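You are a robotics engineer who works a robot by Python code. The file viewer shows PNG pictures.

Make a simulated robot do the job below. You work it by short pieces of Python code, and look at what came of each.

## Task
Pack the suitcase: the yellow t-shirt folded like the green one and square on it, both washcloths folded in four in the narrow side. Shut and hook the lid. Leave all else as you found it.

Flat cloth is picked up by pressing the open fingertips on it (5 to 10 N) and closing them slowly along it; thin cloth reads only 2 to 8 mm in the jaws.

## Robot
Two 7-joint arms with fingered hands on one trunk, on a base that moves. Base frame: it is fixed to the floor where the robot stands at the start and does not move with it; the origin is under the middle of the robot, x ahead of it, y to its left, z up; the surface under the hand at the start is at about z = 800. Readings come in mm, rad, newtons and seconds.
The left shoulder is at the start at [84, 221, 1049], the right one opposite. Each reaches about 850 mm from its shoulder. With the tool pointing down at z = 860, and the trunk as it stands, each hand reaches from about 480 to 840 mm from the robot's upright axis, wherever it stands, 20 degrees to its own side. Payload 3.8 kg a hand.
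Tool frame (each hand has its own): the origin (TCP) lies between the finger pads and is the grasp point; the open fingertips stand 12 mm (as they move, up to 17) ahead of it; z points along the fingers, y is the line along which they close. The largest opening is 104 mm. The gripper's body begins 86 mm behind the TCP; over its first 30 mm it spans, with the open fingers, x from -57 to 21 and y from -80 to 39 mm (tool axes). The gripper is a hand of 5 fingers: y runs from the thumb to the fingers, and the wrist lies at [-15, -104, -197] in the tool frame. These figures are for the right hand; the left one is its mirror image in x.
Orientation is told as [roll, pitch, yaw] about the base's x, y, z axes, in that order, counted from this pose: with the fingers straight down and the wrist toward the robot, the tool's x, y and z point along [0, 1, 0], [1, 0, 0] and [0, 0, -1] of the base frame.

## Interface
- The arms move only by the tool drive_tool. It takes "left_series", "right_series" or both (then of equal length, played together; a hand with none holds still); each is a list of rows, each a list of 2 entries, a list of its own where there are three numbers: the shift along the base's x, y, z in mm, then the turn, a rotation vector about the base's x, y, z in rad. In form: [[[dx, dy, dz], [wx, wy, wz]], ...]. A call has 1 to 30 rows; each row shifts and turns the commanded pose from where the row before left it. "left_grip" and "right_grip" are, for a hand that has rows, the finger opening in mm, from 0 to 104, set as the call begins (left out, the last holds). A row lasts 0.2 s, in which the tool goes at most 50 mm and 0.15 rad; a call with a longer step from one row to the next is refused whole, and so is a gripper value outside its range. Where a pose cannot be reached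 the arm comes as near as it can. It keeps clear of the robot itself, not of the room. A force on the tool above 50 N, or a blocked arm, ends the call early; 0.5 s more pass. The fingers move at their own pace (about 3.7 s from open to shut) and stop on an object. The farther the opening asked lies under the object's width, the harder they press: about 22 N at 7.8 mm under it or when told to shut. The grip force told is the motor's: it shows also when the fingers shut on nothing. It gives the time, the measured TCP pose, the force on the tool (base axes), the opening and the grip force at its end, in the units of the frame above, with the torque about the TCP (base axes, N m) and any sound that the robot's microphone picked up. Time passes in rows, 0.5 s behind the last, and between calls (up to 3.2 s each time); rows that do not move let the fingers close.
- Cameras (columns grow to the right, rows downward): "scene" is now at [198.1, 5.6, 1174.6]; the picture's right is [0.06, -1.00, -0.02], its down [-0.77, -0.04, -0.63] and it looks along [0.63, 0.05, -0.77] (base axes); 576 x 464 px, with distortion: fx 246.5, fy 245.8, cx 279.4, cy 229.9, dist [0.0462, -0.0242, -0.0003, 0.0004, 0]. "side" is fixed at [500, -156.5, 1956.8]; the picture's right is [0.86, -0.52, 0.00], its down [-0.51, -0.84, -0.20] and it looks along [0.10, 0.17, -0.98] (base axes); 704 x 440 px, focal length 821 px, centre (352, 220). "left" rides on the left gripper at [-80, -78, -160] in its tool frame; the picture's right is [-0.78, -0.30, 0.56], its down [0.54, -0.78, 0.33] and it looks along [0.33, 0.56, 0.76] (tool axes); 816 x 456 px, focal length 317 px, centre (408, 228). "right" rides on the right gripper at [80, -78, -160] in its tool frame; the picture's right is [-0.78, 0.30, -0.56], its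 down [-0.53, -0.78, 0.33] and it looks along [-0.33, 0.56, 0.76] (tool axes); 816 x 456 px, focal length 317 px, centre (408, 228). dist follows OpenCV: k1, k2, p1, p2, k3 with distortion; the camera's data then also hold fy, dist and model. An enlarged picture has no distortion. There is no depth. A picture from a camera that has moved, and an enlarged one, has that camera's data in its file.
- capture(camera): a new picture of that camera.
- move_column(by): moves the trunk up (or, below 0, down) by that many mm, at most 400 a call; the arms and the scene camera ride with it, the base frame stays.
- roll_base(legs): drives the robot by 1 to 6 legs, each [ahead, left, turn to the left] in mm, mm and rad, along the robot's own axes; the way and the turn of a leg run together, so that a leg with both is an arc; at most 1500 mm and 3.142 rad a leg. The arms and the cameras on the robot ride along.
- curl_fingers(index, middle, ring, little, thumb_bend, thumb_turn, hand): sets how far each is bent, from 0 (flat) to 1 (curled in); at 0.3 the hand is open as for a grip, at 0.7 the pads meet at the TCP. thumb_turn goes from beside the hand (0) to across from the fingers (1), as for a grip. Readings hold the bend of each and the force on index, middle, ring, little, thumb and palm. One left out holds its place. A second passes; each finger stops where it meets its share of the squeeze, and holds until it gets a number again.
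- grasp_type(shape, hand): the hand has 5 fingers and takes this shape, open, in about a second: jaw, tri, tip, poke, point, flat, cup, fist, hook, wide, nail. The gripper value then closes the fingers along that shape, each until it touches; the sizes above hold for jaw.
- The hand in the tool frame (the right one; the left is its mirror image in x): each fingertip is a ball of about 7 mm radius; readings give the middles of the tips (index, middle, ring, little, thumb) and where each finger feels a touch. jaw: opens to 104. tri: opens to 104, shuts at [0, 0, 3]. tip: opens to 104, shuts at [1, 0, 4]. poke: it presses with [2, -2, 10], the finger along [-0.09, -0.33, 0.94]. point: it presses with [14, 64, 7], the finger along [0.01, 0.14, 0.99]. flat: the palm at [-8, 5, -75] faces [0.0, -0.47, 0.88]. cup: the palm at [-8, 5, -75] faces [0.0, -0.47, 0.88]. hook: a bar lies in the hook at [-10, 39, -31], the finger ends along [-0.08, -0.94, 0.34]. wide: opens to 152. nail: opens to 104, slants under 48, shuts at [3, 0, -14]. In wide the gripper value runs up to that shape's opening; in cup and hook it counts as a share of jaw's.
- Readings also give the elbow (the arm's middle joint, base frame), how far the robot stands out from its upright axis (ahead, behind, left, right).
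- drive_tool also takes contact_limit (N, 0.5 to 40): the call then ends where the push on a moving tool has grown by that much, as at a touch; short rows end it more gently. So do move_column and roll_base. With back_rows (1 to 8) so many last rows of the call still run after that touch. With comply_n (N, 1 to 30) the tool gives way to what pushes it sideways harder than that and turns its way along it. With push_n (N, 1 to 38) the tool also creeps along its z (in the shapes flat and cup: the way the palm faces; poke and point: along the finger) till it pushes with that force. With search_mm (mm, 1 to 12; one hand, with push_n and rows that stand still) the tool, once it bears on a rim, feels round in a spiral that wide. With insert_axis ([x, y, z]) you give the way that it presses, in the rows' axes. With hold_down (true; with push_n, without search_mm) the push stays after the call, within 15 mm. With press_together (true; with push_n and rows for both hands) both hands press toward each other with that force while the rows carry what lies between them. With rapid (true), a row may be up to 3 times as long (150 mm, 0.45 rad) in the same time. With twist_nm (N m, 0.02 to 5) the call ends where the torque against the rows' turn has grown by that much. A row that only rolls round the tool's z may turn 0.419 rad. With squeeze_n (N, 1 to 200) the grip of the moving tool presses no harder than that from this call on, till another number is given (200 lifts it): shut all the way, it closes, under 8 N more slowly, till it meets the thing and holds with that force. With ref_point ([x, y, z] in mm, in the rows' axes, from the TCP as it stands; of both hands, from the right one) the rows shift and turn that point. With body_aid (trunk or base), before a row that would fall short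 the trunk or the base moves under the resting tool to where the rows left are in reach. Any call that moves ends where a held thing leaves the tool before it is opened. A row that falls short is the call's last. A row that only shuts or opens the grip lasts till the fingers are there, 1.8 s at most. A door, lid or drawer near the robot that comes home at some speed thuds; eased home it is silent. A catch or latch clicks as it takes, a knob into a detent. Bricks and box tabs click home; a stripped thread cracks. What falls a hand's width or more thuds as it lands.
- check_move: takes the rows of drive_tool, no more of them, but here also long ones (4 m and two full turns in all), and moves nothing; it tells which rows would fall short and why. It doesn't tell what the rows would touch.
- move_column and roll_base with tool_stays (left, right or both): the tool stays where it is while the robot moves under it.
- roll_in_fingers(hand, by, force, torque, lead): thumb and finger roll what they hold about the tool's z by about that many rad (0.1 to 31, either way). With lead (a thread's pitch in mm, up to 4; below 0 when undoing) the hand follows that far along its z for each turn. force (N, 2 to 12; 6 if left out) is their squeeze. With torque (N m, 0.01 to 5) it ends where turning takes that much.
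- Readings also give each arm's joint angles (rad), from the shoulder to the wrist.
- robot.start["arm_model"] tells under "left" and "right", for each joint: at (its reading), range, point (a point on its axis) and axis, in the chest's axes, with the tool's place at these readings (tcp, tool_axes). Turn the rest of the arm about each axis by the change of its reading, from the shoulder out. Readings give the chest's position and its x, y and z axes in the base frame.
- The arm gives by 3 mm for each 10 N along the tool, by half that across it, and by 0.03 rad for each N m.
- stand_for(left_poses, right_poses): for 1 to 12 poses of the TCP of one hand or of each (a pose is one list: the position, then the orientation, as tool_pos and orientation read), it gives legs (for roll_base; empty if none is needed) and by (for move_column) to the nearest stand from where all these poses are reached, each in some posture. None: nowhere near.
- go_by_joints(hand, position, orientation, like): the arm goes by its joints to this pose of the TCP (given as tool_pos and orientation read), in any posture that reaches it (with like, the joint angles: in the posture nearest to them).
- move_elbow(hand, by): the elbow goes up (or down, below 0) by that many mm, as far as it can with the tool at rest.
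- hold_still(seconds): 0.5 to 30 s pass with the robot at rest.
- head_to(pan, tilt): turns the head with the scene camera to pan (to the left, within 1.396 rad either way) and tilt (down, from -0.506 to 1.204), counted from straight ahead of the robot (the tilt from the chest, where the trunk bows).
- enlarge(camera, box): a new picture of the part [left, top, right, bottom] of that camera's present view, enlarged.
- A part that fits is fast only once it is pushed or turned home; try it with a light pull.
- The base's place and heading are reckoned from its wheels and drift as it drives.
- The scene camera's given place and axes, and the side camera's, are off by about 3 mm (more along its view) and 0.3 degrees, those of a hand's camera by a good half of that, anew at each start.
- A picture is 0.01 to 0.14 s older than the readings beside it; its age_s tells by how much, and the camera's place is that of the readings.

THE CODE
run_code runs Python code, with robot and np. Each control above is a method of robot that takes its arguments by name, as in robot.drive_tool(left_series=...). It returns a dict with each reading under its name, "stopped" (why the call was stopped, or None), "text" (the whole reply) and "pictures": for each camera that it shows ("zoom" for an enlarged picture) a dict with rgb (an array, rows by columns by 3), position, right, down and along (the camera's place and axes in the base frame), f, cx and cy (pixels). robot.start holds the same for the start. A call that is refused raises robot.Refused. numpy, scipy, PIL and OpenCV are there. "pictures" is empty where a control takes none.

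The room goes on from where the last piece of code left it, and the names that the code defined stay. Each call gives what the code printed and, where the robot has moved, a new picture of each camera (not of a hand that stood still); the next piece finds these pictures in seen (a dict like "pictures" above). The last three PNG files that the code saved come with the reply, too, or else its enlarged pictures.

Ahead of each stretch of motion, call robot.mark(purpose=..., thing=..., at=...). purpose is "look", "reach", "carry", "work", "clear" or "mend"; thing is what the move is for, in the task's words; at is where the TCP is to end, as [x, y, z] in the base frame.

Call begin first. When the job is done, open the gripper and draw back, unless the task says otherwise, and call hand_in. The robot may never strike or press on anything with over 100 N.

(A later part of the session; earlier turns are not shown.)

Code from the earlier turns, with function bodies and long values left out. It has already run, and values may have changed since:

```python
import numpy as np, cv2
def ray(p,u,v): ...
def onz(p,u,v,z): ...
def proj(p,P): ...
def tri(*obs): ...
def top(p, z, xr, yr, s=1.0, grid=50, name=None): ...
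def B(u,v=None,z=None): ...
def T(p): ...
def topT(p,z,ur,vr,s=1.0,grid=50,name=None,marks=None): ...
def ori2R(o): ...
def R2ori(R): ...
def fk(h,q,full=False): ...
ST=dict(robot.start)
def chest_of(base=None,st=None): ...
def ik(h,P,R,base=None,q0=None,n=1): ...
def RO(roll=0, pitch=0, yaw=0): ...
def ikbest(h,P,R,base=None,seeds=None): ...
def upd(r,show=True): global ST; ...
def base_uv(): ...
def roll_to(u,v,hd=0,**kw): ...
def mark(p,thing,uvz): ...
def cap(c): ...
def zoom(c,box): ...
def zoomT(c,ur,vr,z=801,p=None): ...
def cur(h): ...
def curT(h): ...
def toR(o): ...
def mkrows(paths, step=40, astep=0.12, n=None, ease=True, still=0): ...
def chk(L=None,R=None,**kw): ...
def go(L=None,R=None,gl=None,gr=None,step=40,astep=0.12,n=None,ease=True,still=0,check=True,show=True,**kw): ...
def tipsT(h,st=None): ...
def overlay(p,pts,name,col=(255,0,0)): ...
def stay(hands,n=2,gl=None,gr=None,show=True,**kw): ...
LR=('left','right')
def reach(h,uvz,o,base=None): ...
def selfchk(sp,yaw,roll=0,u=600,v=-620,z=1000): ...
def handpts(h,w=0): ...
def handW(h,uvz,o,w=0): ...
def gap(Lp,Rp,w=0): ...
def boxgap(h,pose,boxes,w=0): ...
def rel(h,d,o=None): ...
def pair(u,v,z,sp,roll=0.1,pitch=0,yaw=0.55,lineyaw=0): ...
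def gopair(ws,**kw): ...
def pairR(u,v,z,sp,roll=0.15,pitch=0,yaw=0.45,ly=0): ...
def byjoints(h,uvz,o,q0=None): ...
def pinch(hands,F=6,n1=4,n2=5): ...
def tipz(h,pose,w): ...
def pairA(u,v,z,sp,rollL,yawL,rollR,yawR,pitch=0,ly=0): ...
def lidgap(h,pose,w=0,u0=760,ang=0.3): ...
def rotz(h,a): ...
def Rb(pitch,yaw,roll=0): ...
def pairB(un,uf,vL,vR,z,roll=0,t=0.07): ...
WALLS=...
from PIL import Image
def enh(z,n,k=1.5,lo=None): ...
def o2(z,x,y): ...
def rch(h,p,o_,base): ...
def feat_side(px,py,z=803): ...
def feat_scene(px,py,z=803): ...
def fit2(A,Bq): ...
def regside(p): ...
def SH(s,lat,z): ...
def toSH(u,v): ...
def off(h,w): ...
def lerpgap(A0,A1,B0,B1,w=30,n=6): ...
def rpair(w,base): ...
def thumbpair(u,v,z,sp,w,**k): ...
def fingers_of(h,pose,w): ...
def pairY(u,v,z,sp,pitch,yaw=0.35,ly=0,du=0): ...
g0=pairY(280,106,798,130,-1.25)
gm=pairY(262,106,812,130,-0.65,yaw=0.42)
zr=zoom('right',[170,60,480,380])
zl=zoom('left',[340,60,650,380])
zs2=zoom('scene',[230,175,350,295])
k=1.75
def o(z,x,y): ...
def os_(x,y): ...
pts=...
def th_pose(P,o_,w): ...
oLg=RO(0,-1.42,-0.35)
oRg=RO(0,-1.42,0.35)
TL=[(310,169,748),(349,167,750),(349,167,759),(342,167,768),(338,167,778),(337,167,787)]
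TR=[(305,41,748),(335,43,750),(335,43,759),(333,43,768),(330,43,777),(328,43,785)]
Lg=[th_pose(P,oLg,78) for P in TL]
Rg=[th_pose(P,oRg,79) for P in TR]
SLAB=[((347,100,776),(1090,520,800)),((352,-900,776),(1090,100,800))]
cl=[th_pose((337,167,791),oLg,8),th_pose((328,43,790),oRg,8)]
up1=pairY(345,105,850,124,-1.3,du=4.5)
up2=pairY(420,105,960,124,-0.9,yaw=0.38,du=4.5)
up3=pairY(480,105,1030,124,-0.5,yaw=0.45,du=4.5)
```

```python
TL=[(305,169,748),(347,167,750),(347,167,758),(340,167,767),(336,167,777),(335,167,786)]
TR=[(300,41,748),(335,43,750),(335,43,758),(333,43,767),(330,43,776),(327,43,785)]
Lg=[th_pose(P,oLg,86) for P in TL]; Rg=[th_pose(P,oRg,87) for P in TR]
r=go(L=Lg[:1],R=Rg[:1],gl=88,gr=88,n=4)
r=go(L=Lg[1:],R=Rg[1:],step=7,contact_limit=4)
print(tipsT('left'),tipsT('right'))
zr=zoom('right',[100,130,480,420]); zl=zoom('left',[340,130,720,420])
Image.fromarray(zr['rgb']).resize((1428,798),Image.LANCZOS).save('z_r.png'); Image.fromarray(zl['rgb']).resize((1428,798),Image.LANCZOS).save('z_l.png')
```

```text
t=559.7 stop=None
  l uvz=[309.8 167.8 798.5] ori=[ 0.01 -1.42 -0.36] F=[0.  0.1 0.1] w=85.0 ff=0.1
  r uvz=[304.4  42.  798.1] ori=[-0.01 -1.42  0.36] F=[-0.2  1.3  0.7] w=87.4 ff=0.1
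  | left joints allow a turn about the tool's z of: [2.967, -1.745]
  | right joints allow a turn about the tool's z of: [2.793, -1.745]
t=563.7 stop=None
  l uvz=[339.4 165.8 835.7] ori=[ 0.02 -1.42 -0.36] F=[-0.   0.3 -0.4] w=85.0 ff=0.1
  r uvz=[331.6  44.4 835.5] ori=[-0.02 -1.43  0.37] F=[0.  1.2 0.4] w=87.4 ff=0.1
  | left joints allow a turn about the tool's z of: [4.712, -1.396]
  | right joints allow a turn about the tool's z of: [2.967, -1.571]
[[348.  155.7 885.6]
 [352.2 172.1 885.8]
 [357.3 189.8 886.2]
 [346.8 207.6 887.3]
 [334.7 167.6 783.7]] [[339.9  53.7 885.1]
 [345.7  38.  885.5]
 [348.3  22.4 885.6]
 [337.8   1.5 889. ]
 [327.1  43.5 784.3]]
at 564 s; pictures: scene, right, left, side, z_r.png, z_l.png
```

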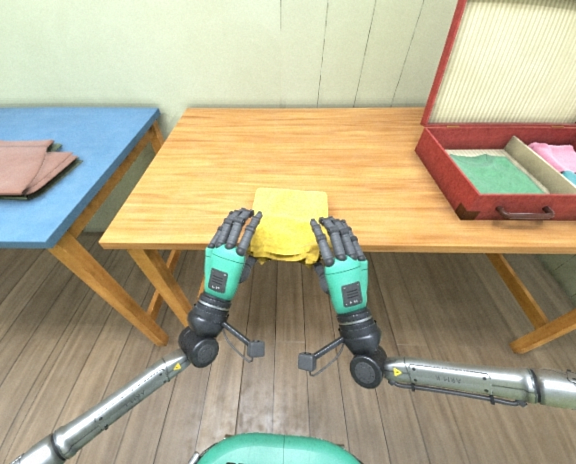

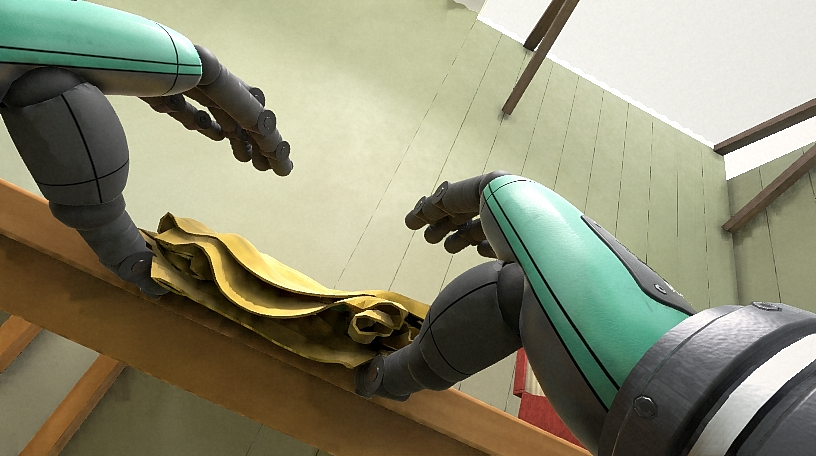

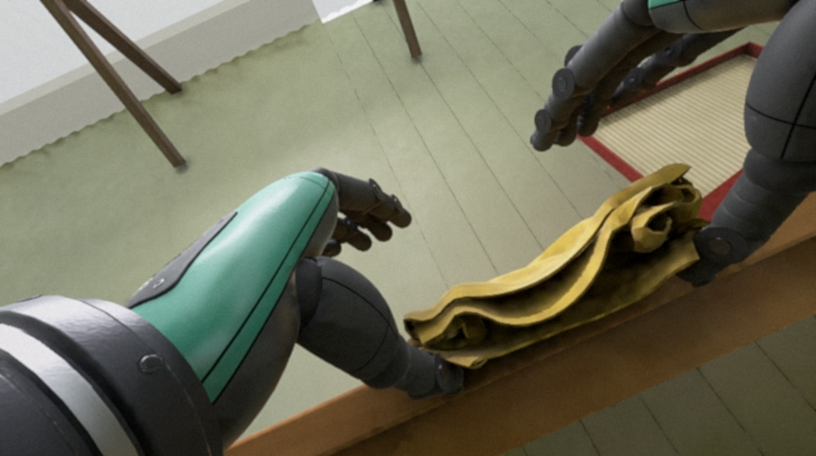

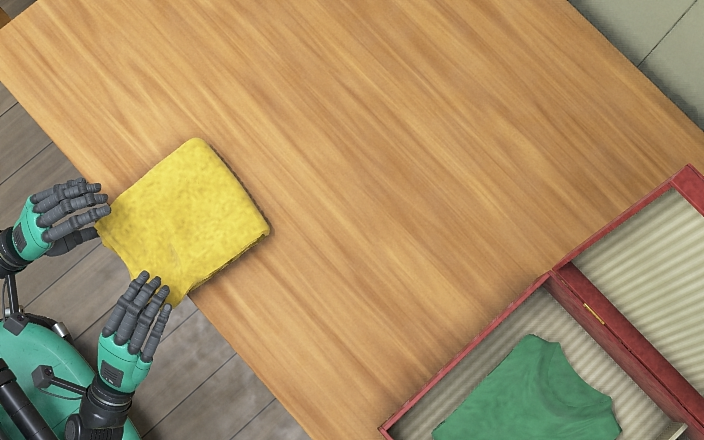

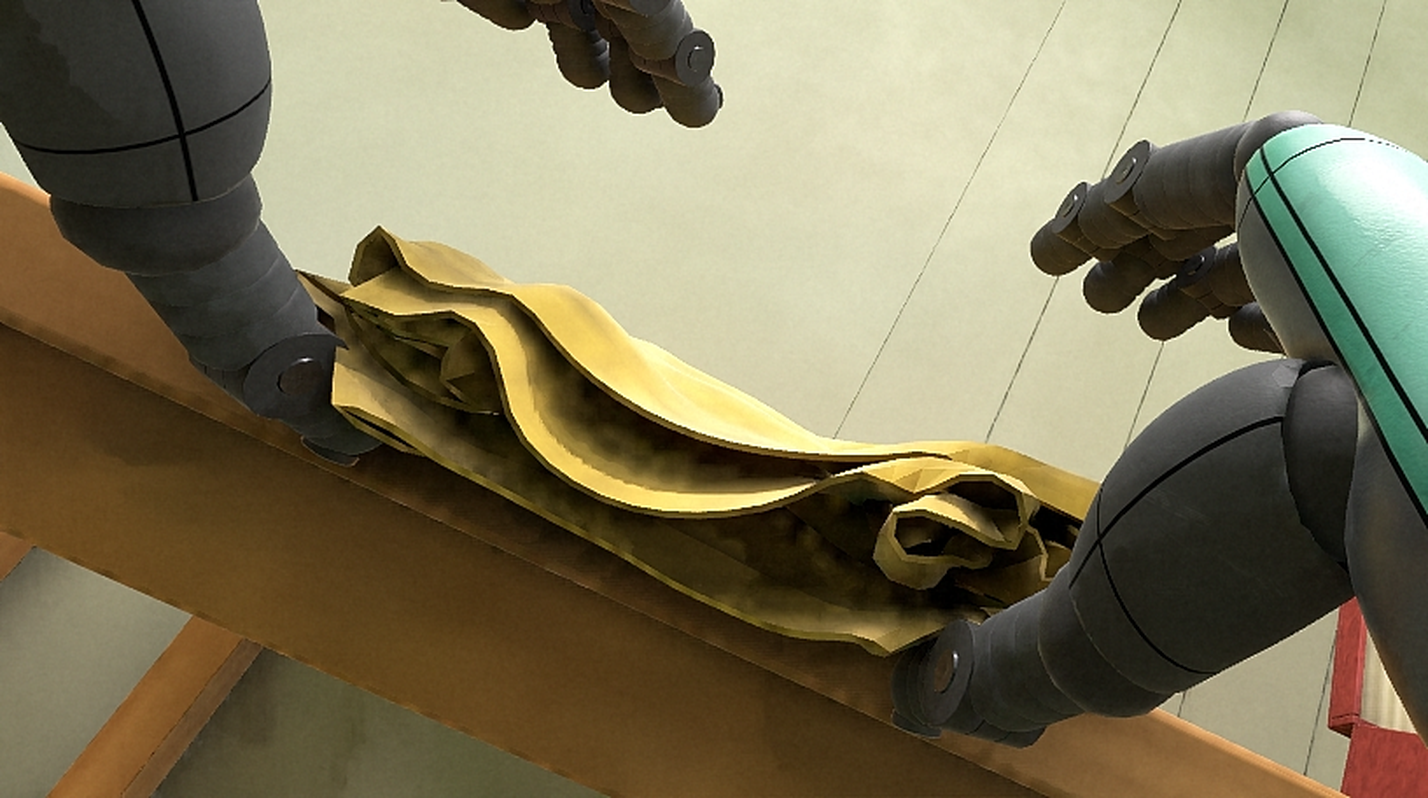

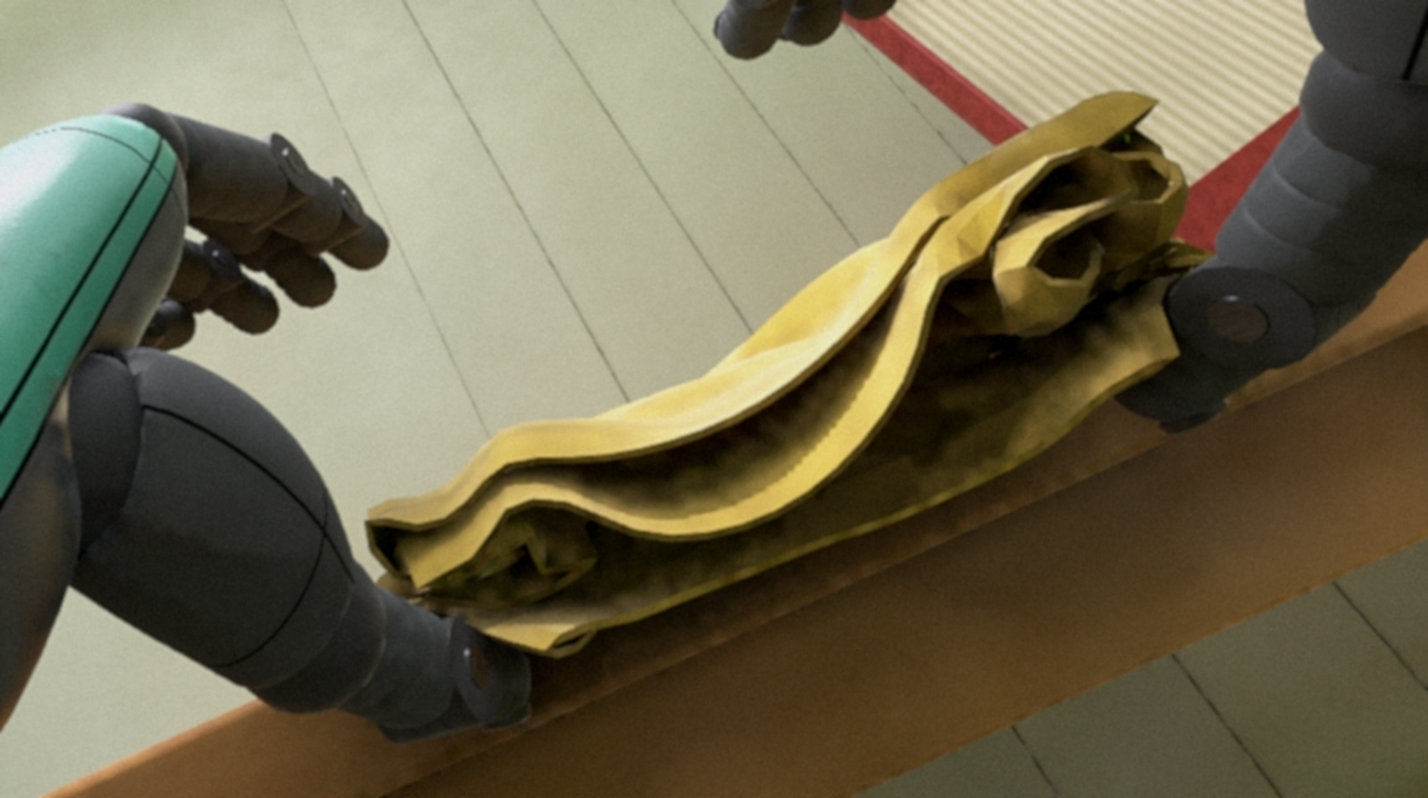

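```python
cl=[th_pose((335,167,792),oLg,8),th_pose((327,43,792),oRg,8)]
print(cl[0][0],cl[1][0])
r=go(L=[cl[0]],R=[cl[1]],n=14,ease=False,still=4,gl=0,gr=0)
print(tipsT('left'),tipsT('right'))
zr=zoom('right',[180,90,480,380]); zl=zoom('left',[340,90,660,380])
Image.fromarray(zr['rgb']).resize((1428,798),Image.LANCZOS).save('z_r.png'); Image.fromarray(zl['rgb']).resize((1428,798),Image.LANCZOS).save('z_l.png')
zs2=zoom('scene',[230,175,350,295]); Image.fromarray(zs2['rgb']).resize((1152,922),Image.LANCZOS).save('z_s.png')
```

```text
(np.float64(333.76615731371277), np.float64(167.45038773863297), np.float64(803.3258458011039)) (np.float64(325.76615731371277), np.float64(42.54961226136704), np.float64(803.3258458011039))
t=567.7 stop=None
  l uvz=[333.1 166.7 804.6] ori=[-0.   -1.42 -0.35] F=[0.2 0.1 3.1] w=0.0 ff=22.2
  r uvz=[324.5  43.2 803.9] ori=[-0.   -1.42  0.35] F=[-1.   1.7  2.8] w=0.0 ff=22.3
  | left joints allow a turn about the tool's z of: [4.712, -1.571]
  | right joints allow a turn about the tool's z of: [2.967, -1.745]
[[337.9 158.6 813.9]
 [343.6 175.  812.9]
 [342.1 192.8 803.5]
 [337.3 211.6 808.7]
 [335.2 166.3 794.9]] [[327.   50.7 808.4]
 [334.7  31.8 806.7]
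 [335.2  18.2 804.4]
 [327.4  -1.2 807.9]
 [327.4  43.2 788.6]]
at 568 s; pictures: scene, right, left, side, z_r.png, z_l.png, z_s.png
```

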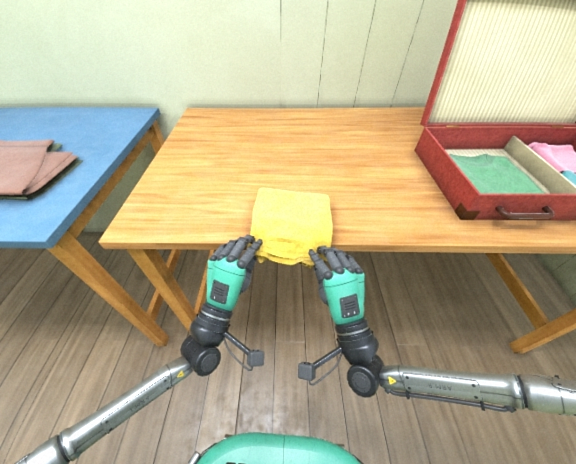

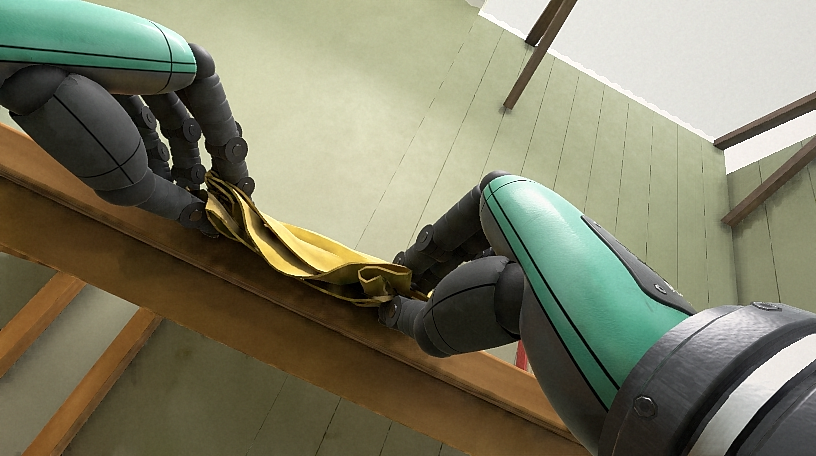

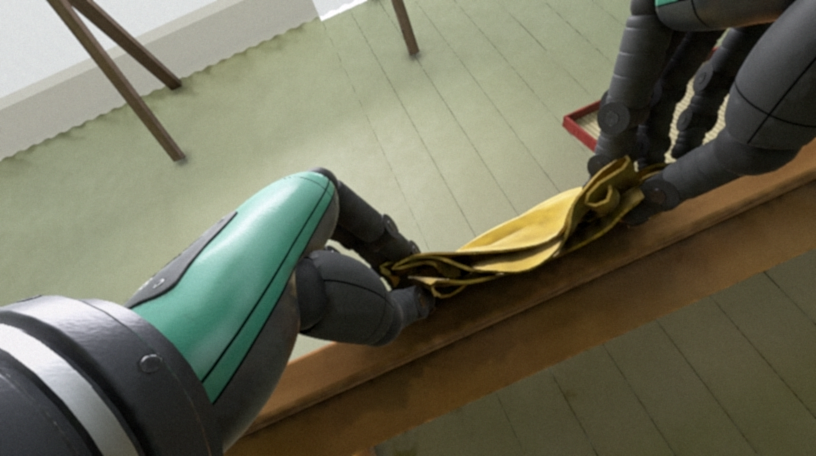

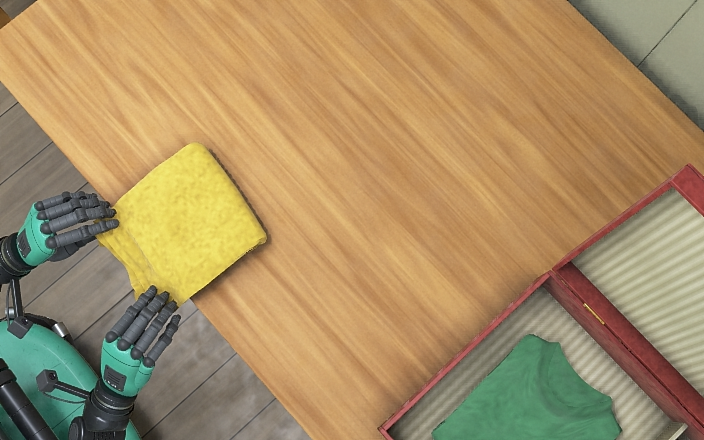

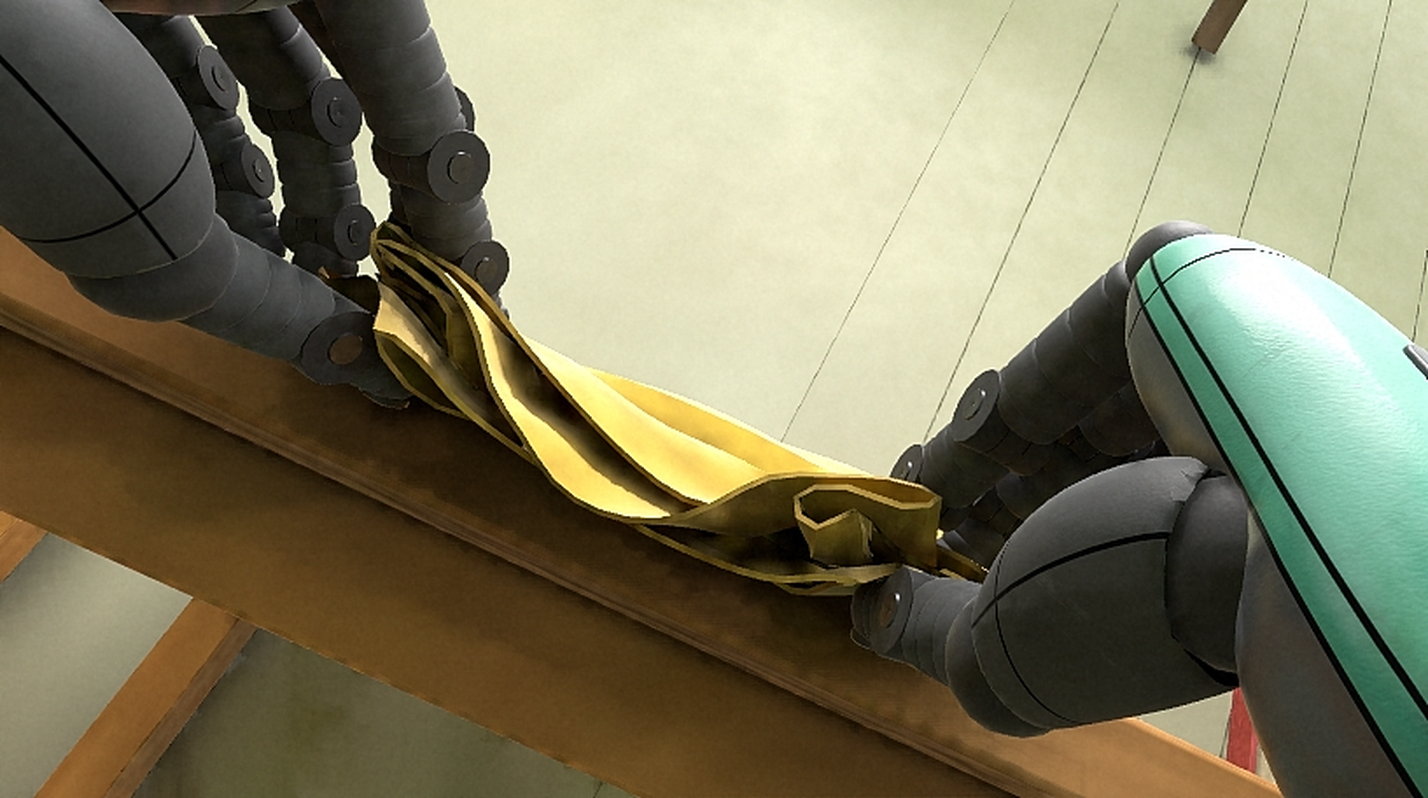

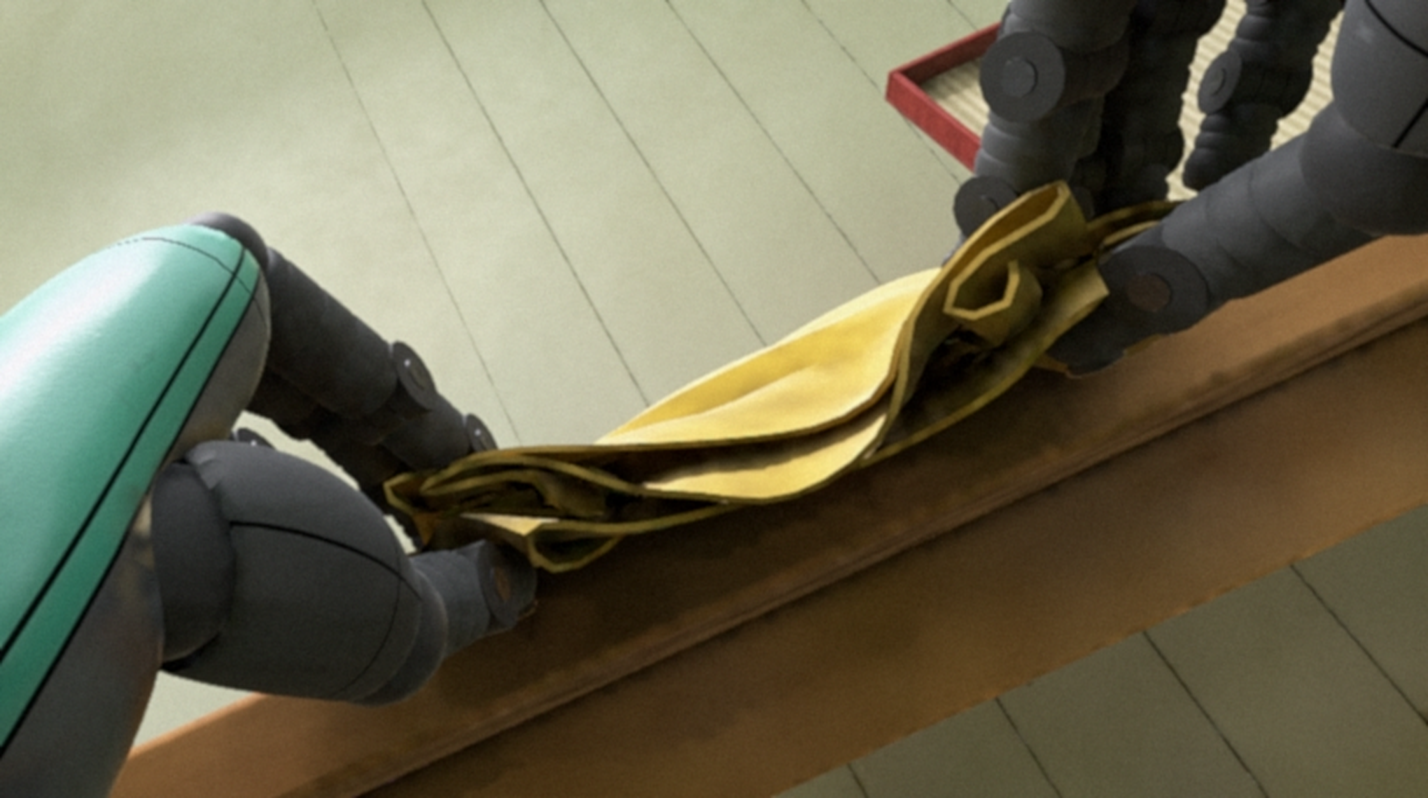

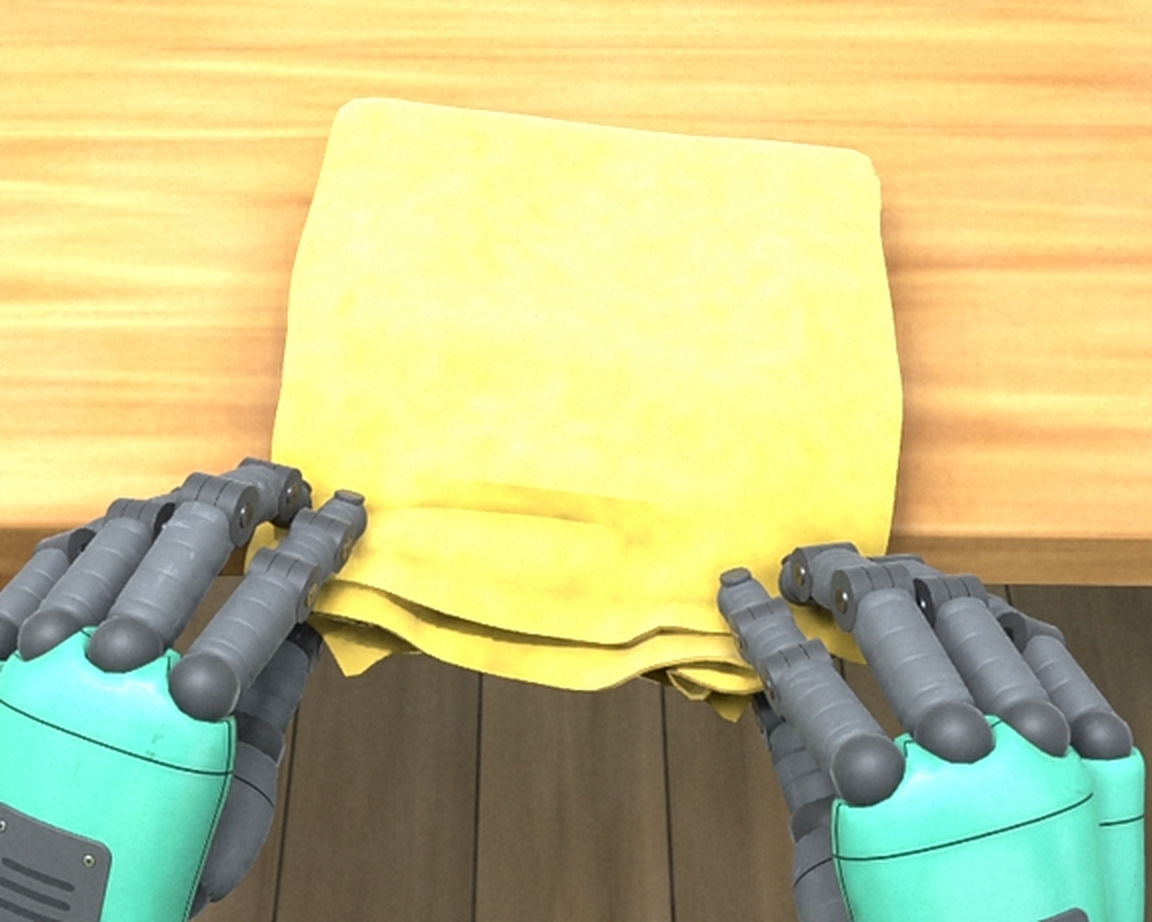

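```python
import inspect
print(curT('left'), curT('right'))
print(base_uv())
p=cap('scene'); q=cap('side')
from PIL import Image
Image.fromarray(p['rgb']).save('a_scene.png'); Image.fromarray(q['rgb']).save('a_side.png')
```

```text
[333.09476864 166.67949815 804.6       ] [324.493392    43.22636405 803.9       ]
(array([-162.5,   99.5]), -0.001)
at 568 s; pictures: a_scene.png, a_side.png
```

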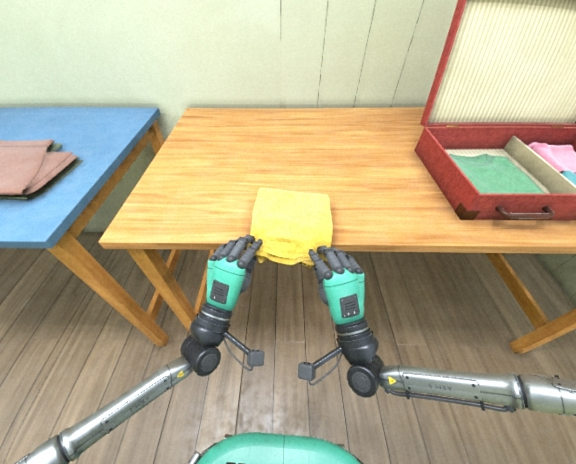

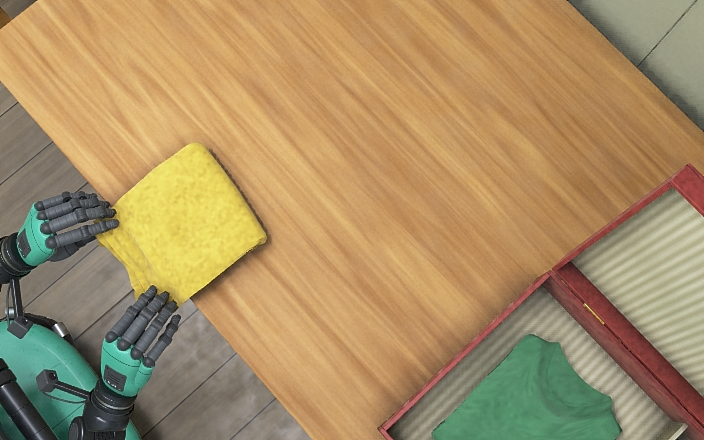

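```python
for bu in (20,60,100):
  for dz in (30,-30):
    print('base',bu,dz)
    for (u,z,p) in ((520,1100,-0.5),(480,1010,-0.3),(570,930,0),(668,850,0.2),(668,850,0.45),(668,850,0.6)):
        w=pairR(u,-441,z,124,0.22,p,0.26)
        print('  ',u,z,p,rpair(w,(bu,-441,dz)),gap(*w),[lidgap(h,x,0) for h,x in zip(LR,w)], boxgap('left',w[0],WALLS+[((457,-312,800),(757,-303,877))],0), boxgap('right',w[1],WALLS,0))
```

```text
base 20 30
   520 1100 -0.5 [(0, np.float64(2.38), np.float64(0.84), np.float64(-1.39)), (0, np.float64(2.37), np.float64(0.81), np.float64(-1.4))] 31.5 [274.0, 274.0] [296.8, 421.1, 303.7, 214.7, 218.6] [239.7, 306.8, 303.7, 214.7]
   480 1010 -0.3 [(0, np.float64(2.48), np.float64(0.92), np.float64(-1.39)), (0, np.float64(2.47), np.float64(0.89), np.float64(-1.4))] 31.5 [284.5, 284.5] [229.3, 381.4, 279.6, 120.2, 131.0] [152.0, 245.2, 279.6, 120.2]
   570 930 0 [(0, np.float64(1.97), np.float64(0.72), np.float64(-1.3)), (0, np.float64(1.96), np.float64(0.7), np.float64(-1.31))] 31.5 [158.1, 158.1] [185.8, 361.7, 156.2, 98.9, 54.7] [72.7, 209.4, 156.2, 98.9]
   668 850 0.2 [(0, np.float64(1.28), np.float64(0.43), np.float64(-1.21)), (0, np.float64(1.27), np.float64(0.42), np.float64(-1.21))] 31.5 [30.2, 30.2] [170.1, 355.3, 20.7, 165.5, 12.9] [13.8, 180.9, 20.7, 165.5]
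   668 850 0.45 [(0, np.float64(0.91), np.float64(0.27), np.float64(-1.38)), (0, np.float64(0.9), np.float64(0.25), np.float64(-1.38))] 31.5 [19.2, 19.2] [169.3, 355.3, 10.1, 175.9, 6.6] [11.7, 178.2, 10.1, 175.9]
   668 850 0.6 [(0, np.float64(0.53), np.float64(0.11), np.float64(-1.46)), (0, np.float64(0.51), np.float64(0.09), np.float64(-1.45))] 31.5 [10.7, 10.7] [168.7, 355.3, 2.0, 182.5, 2.0] [9.1, 176.1, 2.0, 182.5]
base 20 -30
   520 1100 -0.5 [(0, np.float64(2.29), np.float64(0.76), np.float64(-1.5)), (0, np.float64(2.28), np.float64(0.73), np.float64(-1.51))] 31.5 [274.0, 274.0] [296.8, 421.1, 303.7, 214.7, 218.6] [239.7, 306.8, 303.7, 214.7]
   480 1010 -0.3 [(0, np.float64(2.42), np.float64(0.84), np.float64(-1.52)), (0, np.float64(2.41), np.float64(0.82), np.float64(-1.53))] 31.5 [284.5, 284.5] [229.3, 381.4, 279.6, 120.2, 131.0] [152.0, 245.2, 279.6, 120.2]
   570 930 0 [(0, np.float64(1.95), np.float64(0.69), np.float64(-1.43)), (0, np.float64(1.94), np.float64(0.67), np.float64(-1.43))] 31.5 [158.1, 158.1] [185.8, 361.7, 156.2, 98.9, 54.7] [72.7, 209.4, 156.2, 98.9]
   668 850 0.2 [(0, np.float64(1.31), np.float64(0.43), np.float64(-1.32)), (0, np.float64(1.29), np.float64(0.41), np.float64(-1.32))] 31.5 [30.2, 30.2] [170.1, 355.3, 20.7, 165.5, 12.9] [13.8, 180.9, 20.7, 165.5]
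   668 850 0.45 [(0, np.float64(0.94), np.float64(0.28), np.float64(-1.49)), (0, np.float64(0.93), np.float64(0.26), np.float64(-1.48))] 31.5 [19.2, 19.2] [169.3, 355.3, 10.1, 175.9, 6.6] [11.7, 178.2, 10.1, 175.9]
   668 850 0.6 [(0, np.float64(0.59), np.float64(0.13), np.float64(-1.56)), (0, np.float64(0.57), np.float64(0.11), np.float64(-1.55))] 31.5 [10.7, 10.7] [168.7, 355.3, 2.0, 182.5, 2.0] [9.1, 176.1, 2.0, 182.5]
base 60 30
   520 1100 -0.5 [(7, np.float64(2.48), np.float64(0.85), np.float64(-1.48)), (4, np.float64(2.48), np.float64(0.85), np.float64(-1.47))] 31.5 [274.0, 274.0] [296.8, 421.1, 303.7, 214.7, 218.6] [239.7, 306.8, 303.7, 214.7]
   480 1010 -0.3 [(37, np.float64(2.48), np.float64(0.83), np.float64(-1.52)), (34, np.float64(2.48), np.float64(0.9), np.float64(-1.44))] 31.5 [284.5, 284.5] [229.3, 381.4, 279.6, 120.2, 131.0] [152.0, 245.2, 279.6, 120.2]
   570 930 0 [(0, np.float64(2.12), np.float64(0.79), np.float64(-1.34)), (0, np.float64(2.12), np.float64(0.77), np.float64(-1.34))] 31.5 [158.1, 158.1] [185.8, 361.7, 156.2, 98.9, 54.7] [72.7, 209.4, 156.2, 98.9]
   668 850 0.2 [(0, np.float64(1.5), np.float64(0.54), np.float64(-1.24)), (0, np.float64(1.49), np.float64(0.52), np.float64(-1.24))] 31.5 [30.2, 30.2] [170.1, 355.3, 20.7, 165.5, 12.9] [13.8, 180.9, 20.7, 165.5]
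   668 850 0.45 [(0, np.float64(1.21), np.float64(0.4), np.float64(-1.42)), (0, np.float64(1.2), np.float64(0.38), np.float64(-1.42))] 31.5 [19.2, 19.2] [169.3, 355.3, 10.1, 175.9, 6.6] [11.7, 178.2, 10.1, 175.9]
   668 850 0.6 [(0, np.float64(0.99), np.float64(0.3), np.float64(-1.51)), (0, np.float64(0.97), np.float64(0.29), np.float64(-1.51))] 31.5 [10.7, 10.7] [168.7, 355.3, 2.0, 182.5, 2.0] [9.1, 176.1, 2.0, 182.5]
base 60 -30
   520 1100 -0.5 [(0, np.float64(2.41), np.float64(0.79), np.float64(-1.57)), (0, np.float64(2.4), np.float64(0.76), np.float64(-1.58))] 31.5 [274.0, 274.0] [296.8, 421.1, 303.7, 214.7, 218.6] [239.7, 306.8, 303.7, 214.7]
   480 1010 -0.3 [(18, np.float64(2.48), np.float64(0.81), np.float64(-1.62)), (15, np.float64(2.48), np.float64(0.84), np.float64(-1.58))] 31.5 [284.5, 284.5] [229.3, 381.4, 279.6, 120.2, 131.0] [152.0, 245.2, 279.6, 120.2]
   570 930 0 [(0, np.float64(2.11), np.float64(0.75), np.float64(-1.46)), (0, np.float64(2.1), np.float64(0.73), np.float64(-1.47))] 31.5 [158.1, 158.1] [185.8, 361.7, 156.2, 98.9, 54.7] [72.7, 209.4, 156.2, 98.9]
   668 850 0.2 [(0, np.float64(1.53), np.float64(0.53), np.float64(-1.36)), (0, np.float64(1.52), np.float64(0.51), np.float64(-1.36))] 31.5 [30.2, 30.2] [170.1, 355.3, 20.7, 165.5, 12.9] [13.8, 180.9, 20.7, 165.5]
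   668 850 0.45 [(0, np.float64(1.24), np.float64(0.4), np.float64(-1.52)), (0, np.float64(1.23), np.float64(0.38), np.float64(-1.52))] 31.5 [19.2, 19.2] [169.3, 355.3, 10.1, 175.9, 6.6] [11.7, 178.2, 10.1, 175.9]
   668 850 0.6 [(0, np.float64(1.02), np.float64(0.31), np.float64(-1.62)), (0, np.float64(1.0), np.float64(0.29), np.float64(-1.61))] 31.5 [10.7, 10.7] [168.7, 355.3, 2.0, 182.5, 2.0] [9.1, 176.1, 2.0, 182.5]
base 100 30
   520 1100 -0.5 [(42, np.float64(2.48), np.float64(0.72), np.float64(-1.66)), (39, np.float64(2.48), np.float64(0.85), np.float64(-1.53))] 31.5 [274.0, 274.0] [296.8, 421.1, 303.7, 214.7, 218.6] [239.7, 306.8, 303.7, 214.7]
   480 1010 -0.3 [(73, np.float64(2.48), np.float64(0.67), np.float64(-1.71)), (70, np.float64(2.48), np.float64(0.86), np.float64(-1.5))] 31.5 [284.5, 284.5] [229.3, 381.4, 279.6, 120.2, 131.0] [152.0, 245.2, 279.6, 120.2]
   570 930 0 [(0, np.float64(2.27), np.float64(0.86), np.float64(-1.37)), (0, np.float64(2.26), np.float64(0.83), np.float64(-1.38))] 31.5 [158.1, 158.1] [185.8, 361.7, 156.2, 98.9, 54.7] [72.7, 209.4, 156.2, 98.9]
   668 850 0.2 [(0, np.float64(1.7), np.float64(0.63), np.float64(-1.26)), (0, np.float64(1.69), np.float64(0.61), np.float64(-1.27))] 31.5 [30.2, 30.2] [170.1, 355.3, 20.7, 165.5, 12.9] [13.8, 180.9, 20.7, 165.5]
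   668 850 0.45 [(0, np.float64(1.45), np.float64(0.51), np.float64(-1.44)), (0, np.float64(1.44), np.float64(0.49), np.float64(-1.44))] 31.5 [19.2, 19.2] [169.3, 355.3, 10.1, 175.9, 6.6] [11.7, 178.2, 10.1, 175.9]
   668 850 0.6 [(0, np.float64(1.27), np.float64(0.43), np.float64(-1.54)), (0, np.float64(1.26), np.float64(0.41), np.float64(-1.53))] 31.5 [10.7, 10.7] [168.7, 355.3, 2.0, 182.5, 2.0] [9.1, 176.1, 2.0, 182.5]
base 100 -30
   520 1100 -0.5 [(9, np.float64(2.48), np.float64(0.76), np.float64(-1.69)), (7, np.float64(2.48), np.float64(0.77), np.float64(-1.67))] 31.5 [274.0, 274.0] [296.8, 421.1, 303.7, 214.7, 218.6] [239.7, 306.8, 303.7, 214.7]
   480 1010 -0.3 [(51, np.float64(2.48), np.float64(0.67), np.float64(-1.81)), (48, np.float64(2.48), np.float64(0.82), np.float64(-1.64))] 31.5 [284.5, 284.5] [229.3, 381.4, 279.6, 120.2, 131.0] [152.0, 245.2, 279.6, 120.2]
   570 930 0 [(0, np.float64(2.26), np.float64(0.81), np.float64(-1.5)), (0, np.float64(2.25), np.float64(0.79), np.float64(-1.51))] 31.5 [158.1, 158.1] [185.8, 361.7, 156.2, 98.9, 54.7] [72.7, 209.4, 156.2, 98.9]
   668 850 0.2 [(0, np.float64(1.72), np.float64(0.61), np.float64(-1.39)), (0, np.float64(1.71), np.float64(0.59), np.float64(-1.39))] 31.5 [30.2, 30.2] [170.1, 355.3, 20.7, 165.5, 12.9] [13.8, 180.9, 20.7, 165.5]
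   668 850 0.45 [(0, np.float64(1.47), np.float64(0.5), np.float64(-1.55)), (0, np.float64(1.46), np.float64(0.48), np.float64(-1.55))] 31.5 [19.2, 19.2] [169.3, 355.3, 10.1, 175.9, 6.6] [11.7, 178.2, 10.1, 175.9]
   668 850 0.6 [(0, np.float64(1.29), np.float64(0.42), np.float64(-1.64)), (0, np.float64(1.28), np.float64(0.4), np.float64(-1.64))] 31.5 [10.7, 10.7] [168.7, 355.3, 2.0, 182.5, 2.0] [9.1, 176.1, 2.0, 182.5]
at 568 s; pictures: none, as the robot has not moved
```

```python
W0=((curT('left'),cur('left')[1]),(curT('right'),cur('right')[1]))
ws=[pairY(334,105,850,124,-1.3,du=4.5), pairR(375,105,960,124,0.28,-0.9,0.16), pairR(375,105,1090,124,0.22,-0.5,0.26)]
prev=W0
for w in ws:
    print(lerpgap(prev[0],w[0],prev[1],w[1],0)); prev=w
chk(L=[w[0] for w in ws],R=[w[1] for w in ws],step=30)
print(T(ST['left_elbow']),T(ST['right_elbow']))
```

```text
[39.5, 40.5, 41.3, 42.1, 42.9, 43.5]
[43.5, 42.4, 40.9, 38.9, 36.4, 33.6]
[33.6, 34.5, 34.8, 34.4, 33.3, 31.5]
rows 11 every row is in reach
[-90.41339986 463.99810035 835.        ] [  58.46990207 -304.17309308  916.9       ]
at 568 s; pictures: scene, side
```

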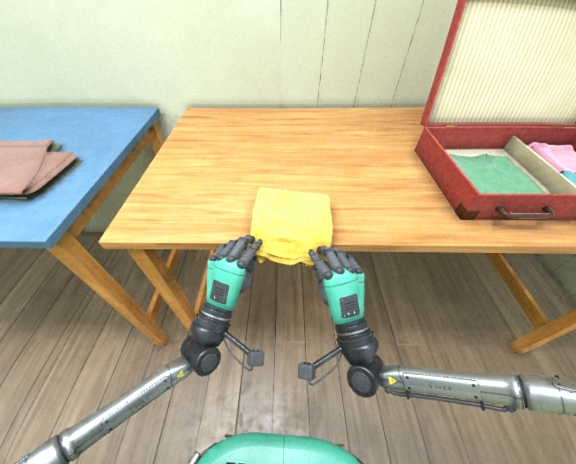

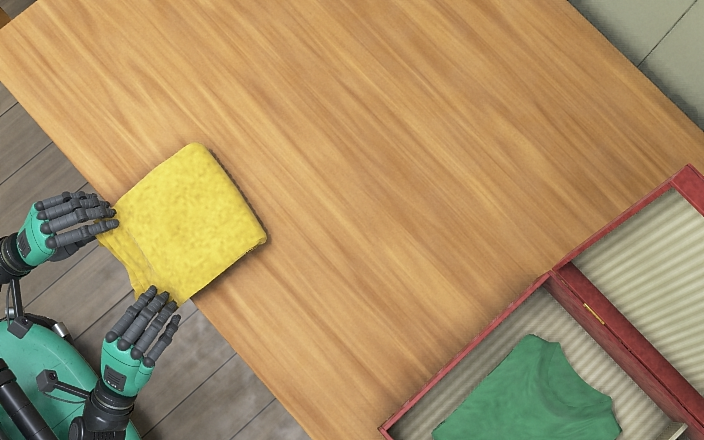

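```python
du=-162.5-20
ws2=ws+[pairR(485+du,105,1010,124,0.22,-0.35,0.26),pairR(570+du,105,930,124,0.22,0.0,0.26),pairR(668+du,105,850,124,0.22,0.3,0.26)]
t=chk(L=[w[0] for w in ws2],R=[w[1] for w in ws2],step=45,astep=0.14)
```

```text
rows 18 every row is in reach
at 568 s; pictures: scene, side
```

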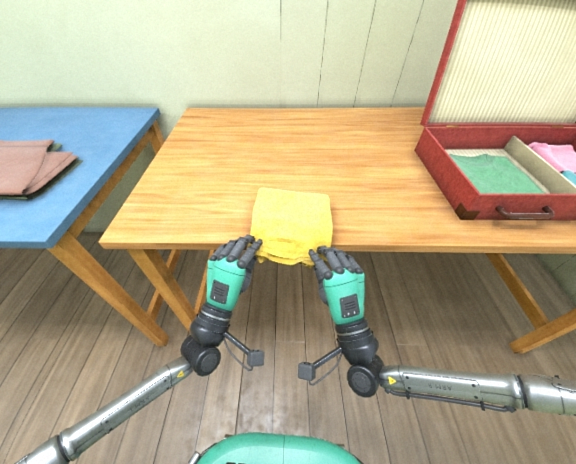

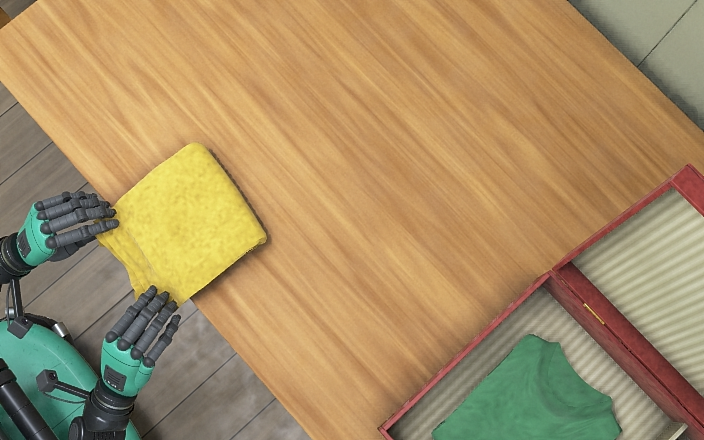

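```python
mark('carry','yellow t-shirt',(375,105,1090))
r=gopair(ws,step=24,astep=0.09)
print(T(ST['left_elbow']),T(ST['right_elbow']),ST['left_joint angles'],ST['right_joint angles'])
```

```text
t=571.6 stop=None
  l uvz=[ 375.4  167.1 1089.4] ori=[-0.07 -0.54 -0.3 ] F=[-0.1 -0.7 -0.4] w=0.0 ff=22.2
  r uvz=[ 375.6   43.1 1089.1] ori=[ 0.08 -0.53  0.29] F=[0.1 1.5 0. ] w=0.0 ff=22.4
  | left joints allow a turn about the tool's z of: [3.84, -1.92]
  | right joints allow a turn about the tool's z of: [1.92, -3.84]
[122.96408705 483.67163789 986.9       ] [  98.49161152 -341.1583979  1120.1       ] [1.239, 0.661, -0.604, 2.232, 0.665, -1.454, 0.752] [1.892, 0.925, -1.307, 2.211, 0.846, -1.134, 1.15]
at 572 s; pictures: scene, right, left, side
```

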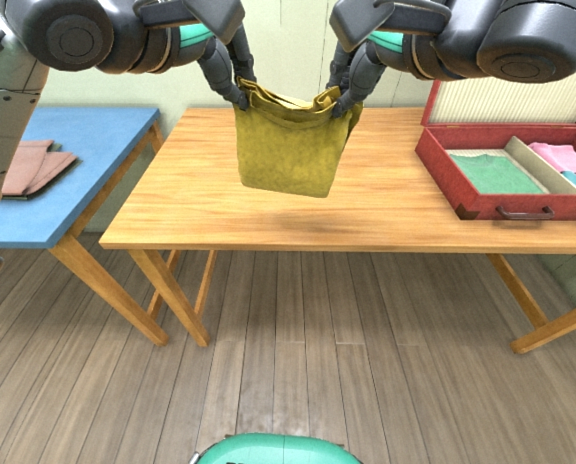

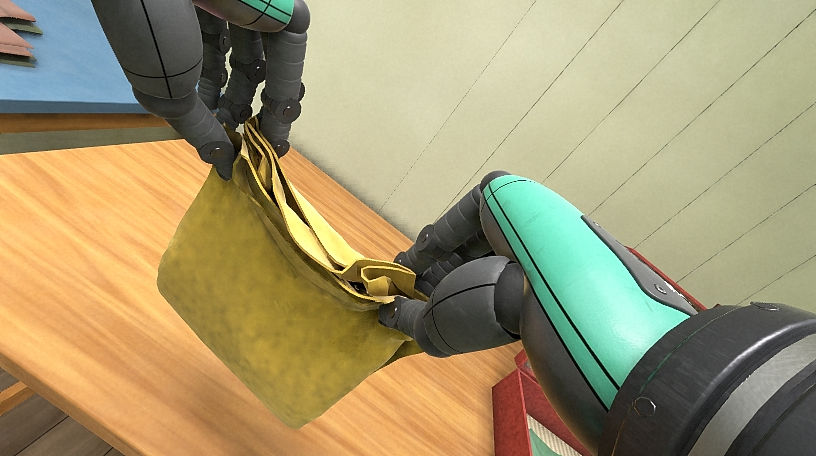

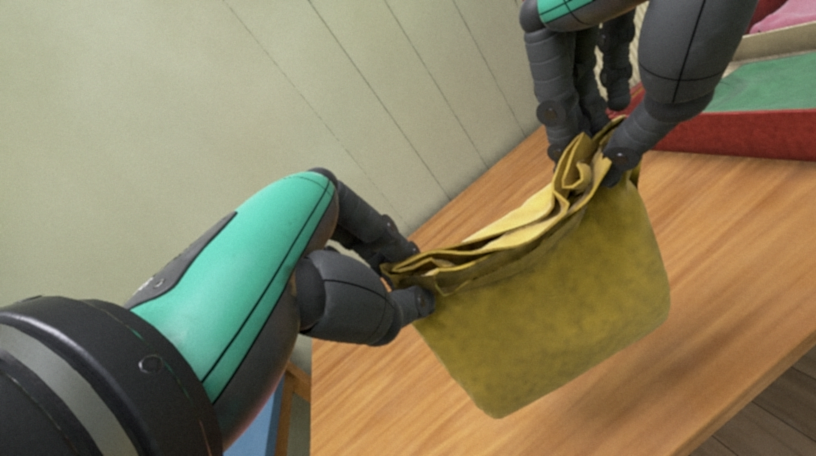

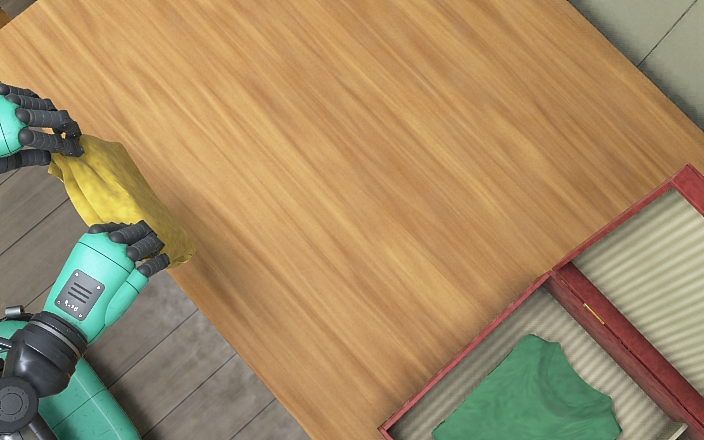

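```python
S,Rr,Ll=seen['scene'],seen['right'],seen['left']
HANG=dict(seen)
print(tri((S,241,184),(Rr,158,285),(Ll,497,417)))
print(tri((S,326,197),(Rr,298,428),(Ll,668,318)))
print(tri((Rr,158,285),(Ll,497,417)),tri((Rr,298,428),(Ll,668,318)))
z=zoom('scene',[200,50,400,210])
```

```text
(array([345.7, 264.8, 932.2]), [5.9, 1.7, 5.5])
(array([363.3, 102.8, 917.7]), [6.2, 4.7, 2.9])
(array([337.3, 254.9, 947.8]), [1.1, 1.1]) (array([366.6,  99.2, 914.6]), [2.2, 2.2])
at 572 s; pictures: 812_zoom.png
```

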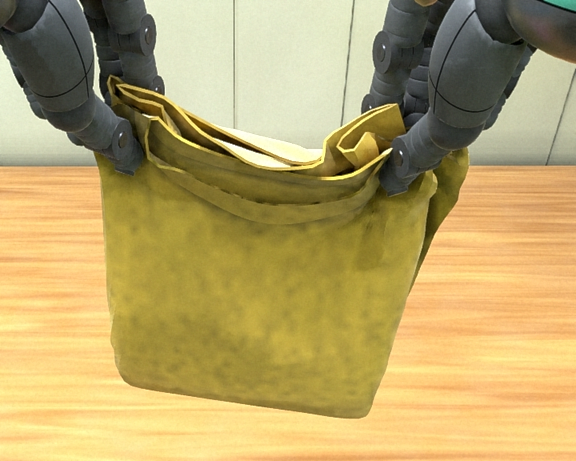

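```python
zr=zoom('right',[130,100,470,440]); zl=zoom('left',[370,100,710,440]); zs=z
```

```text
at 572 s; pictures: 813_zoom.png, 814_zoom.png
```

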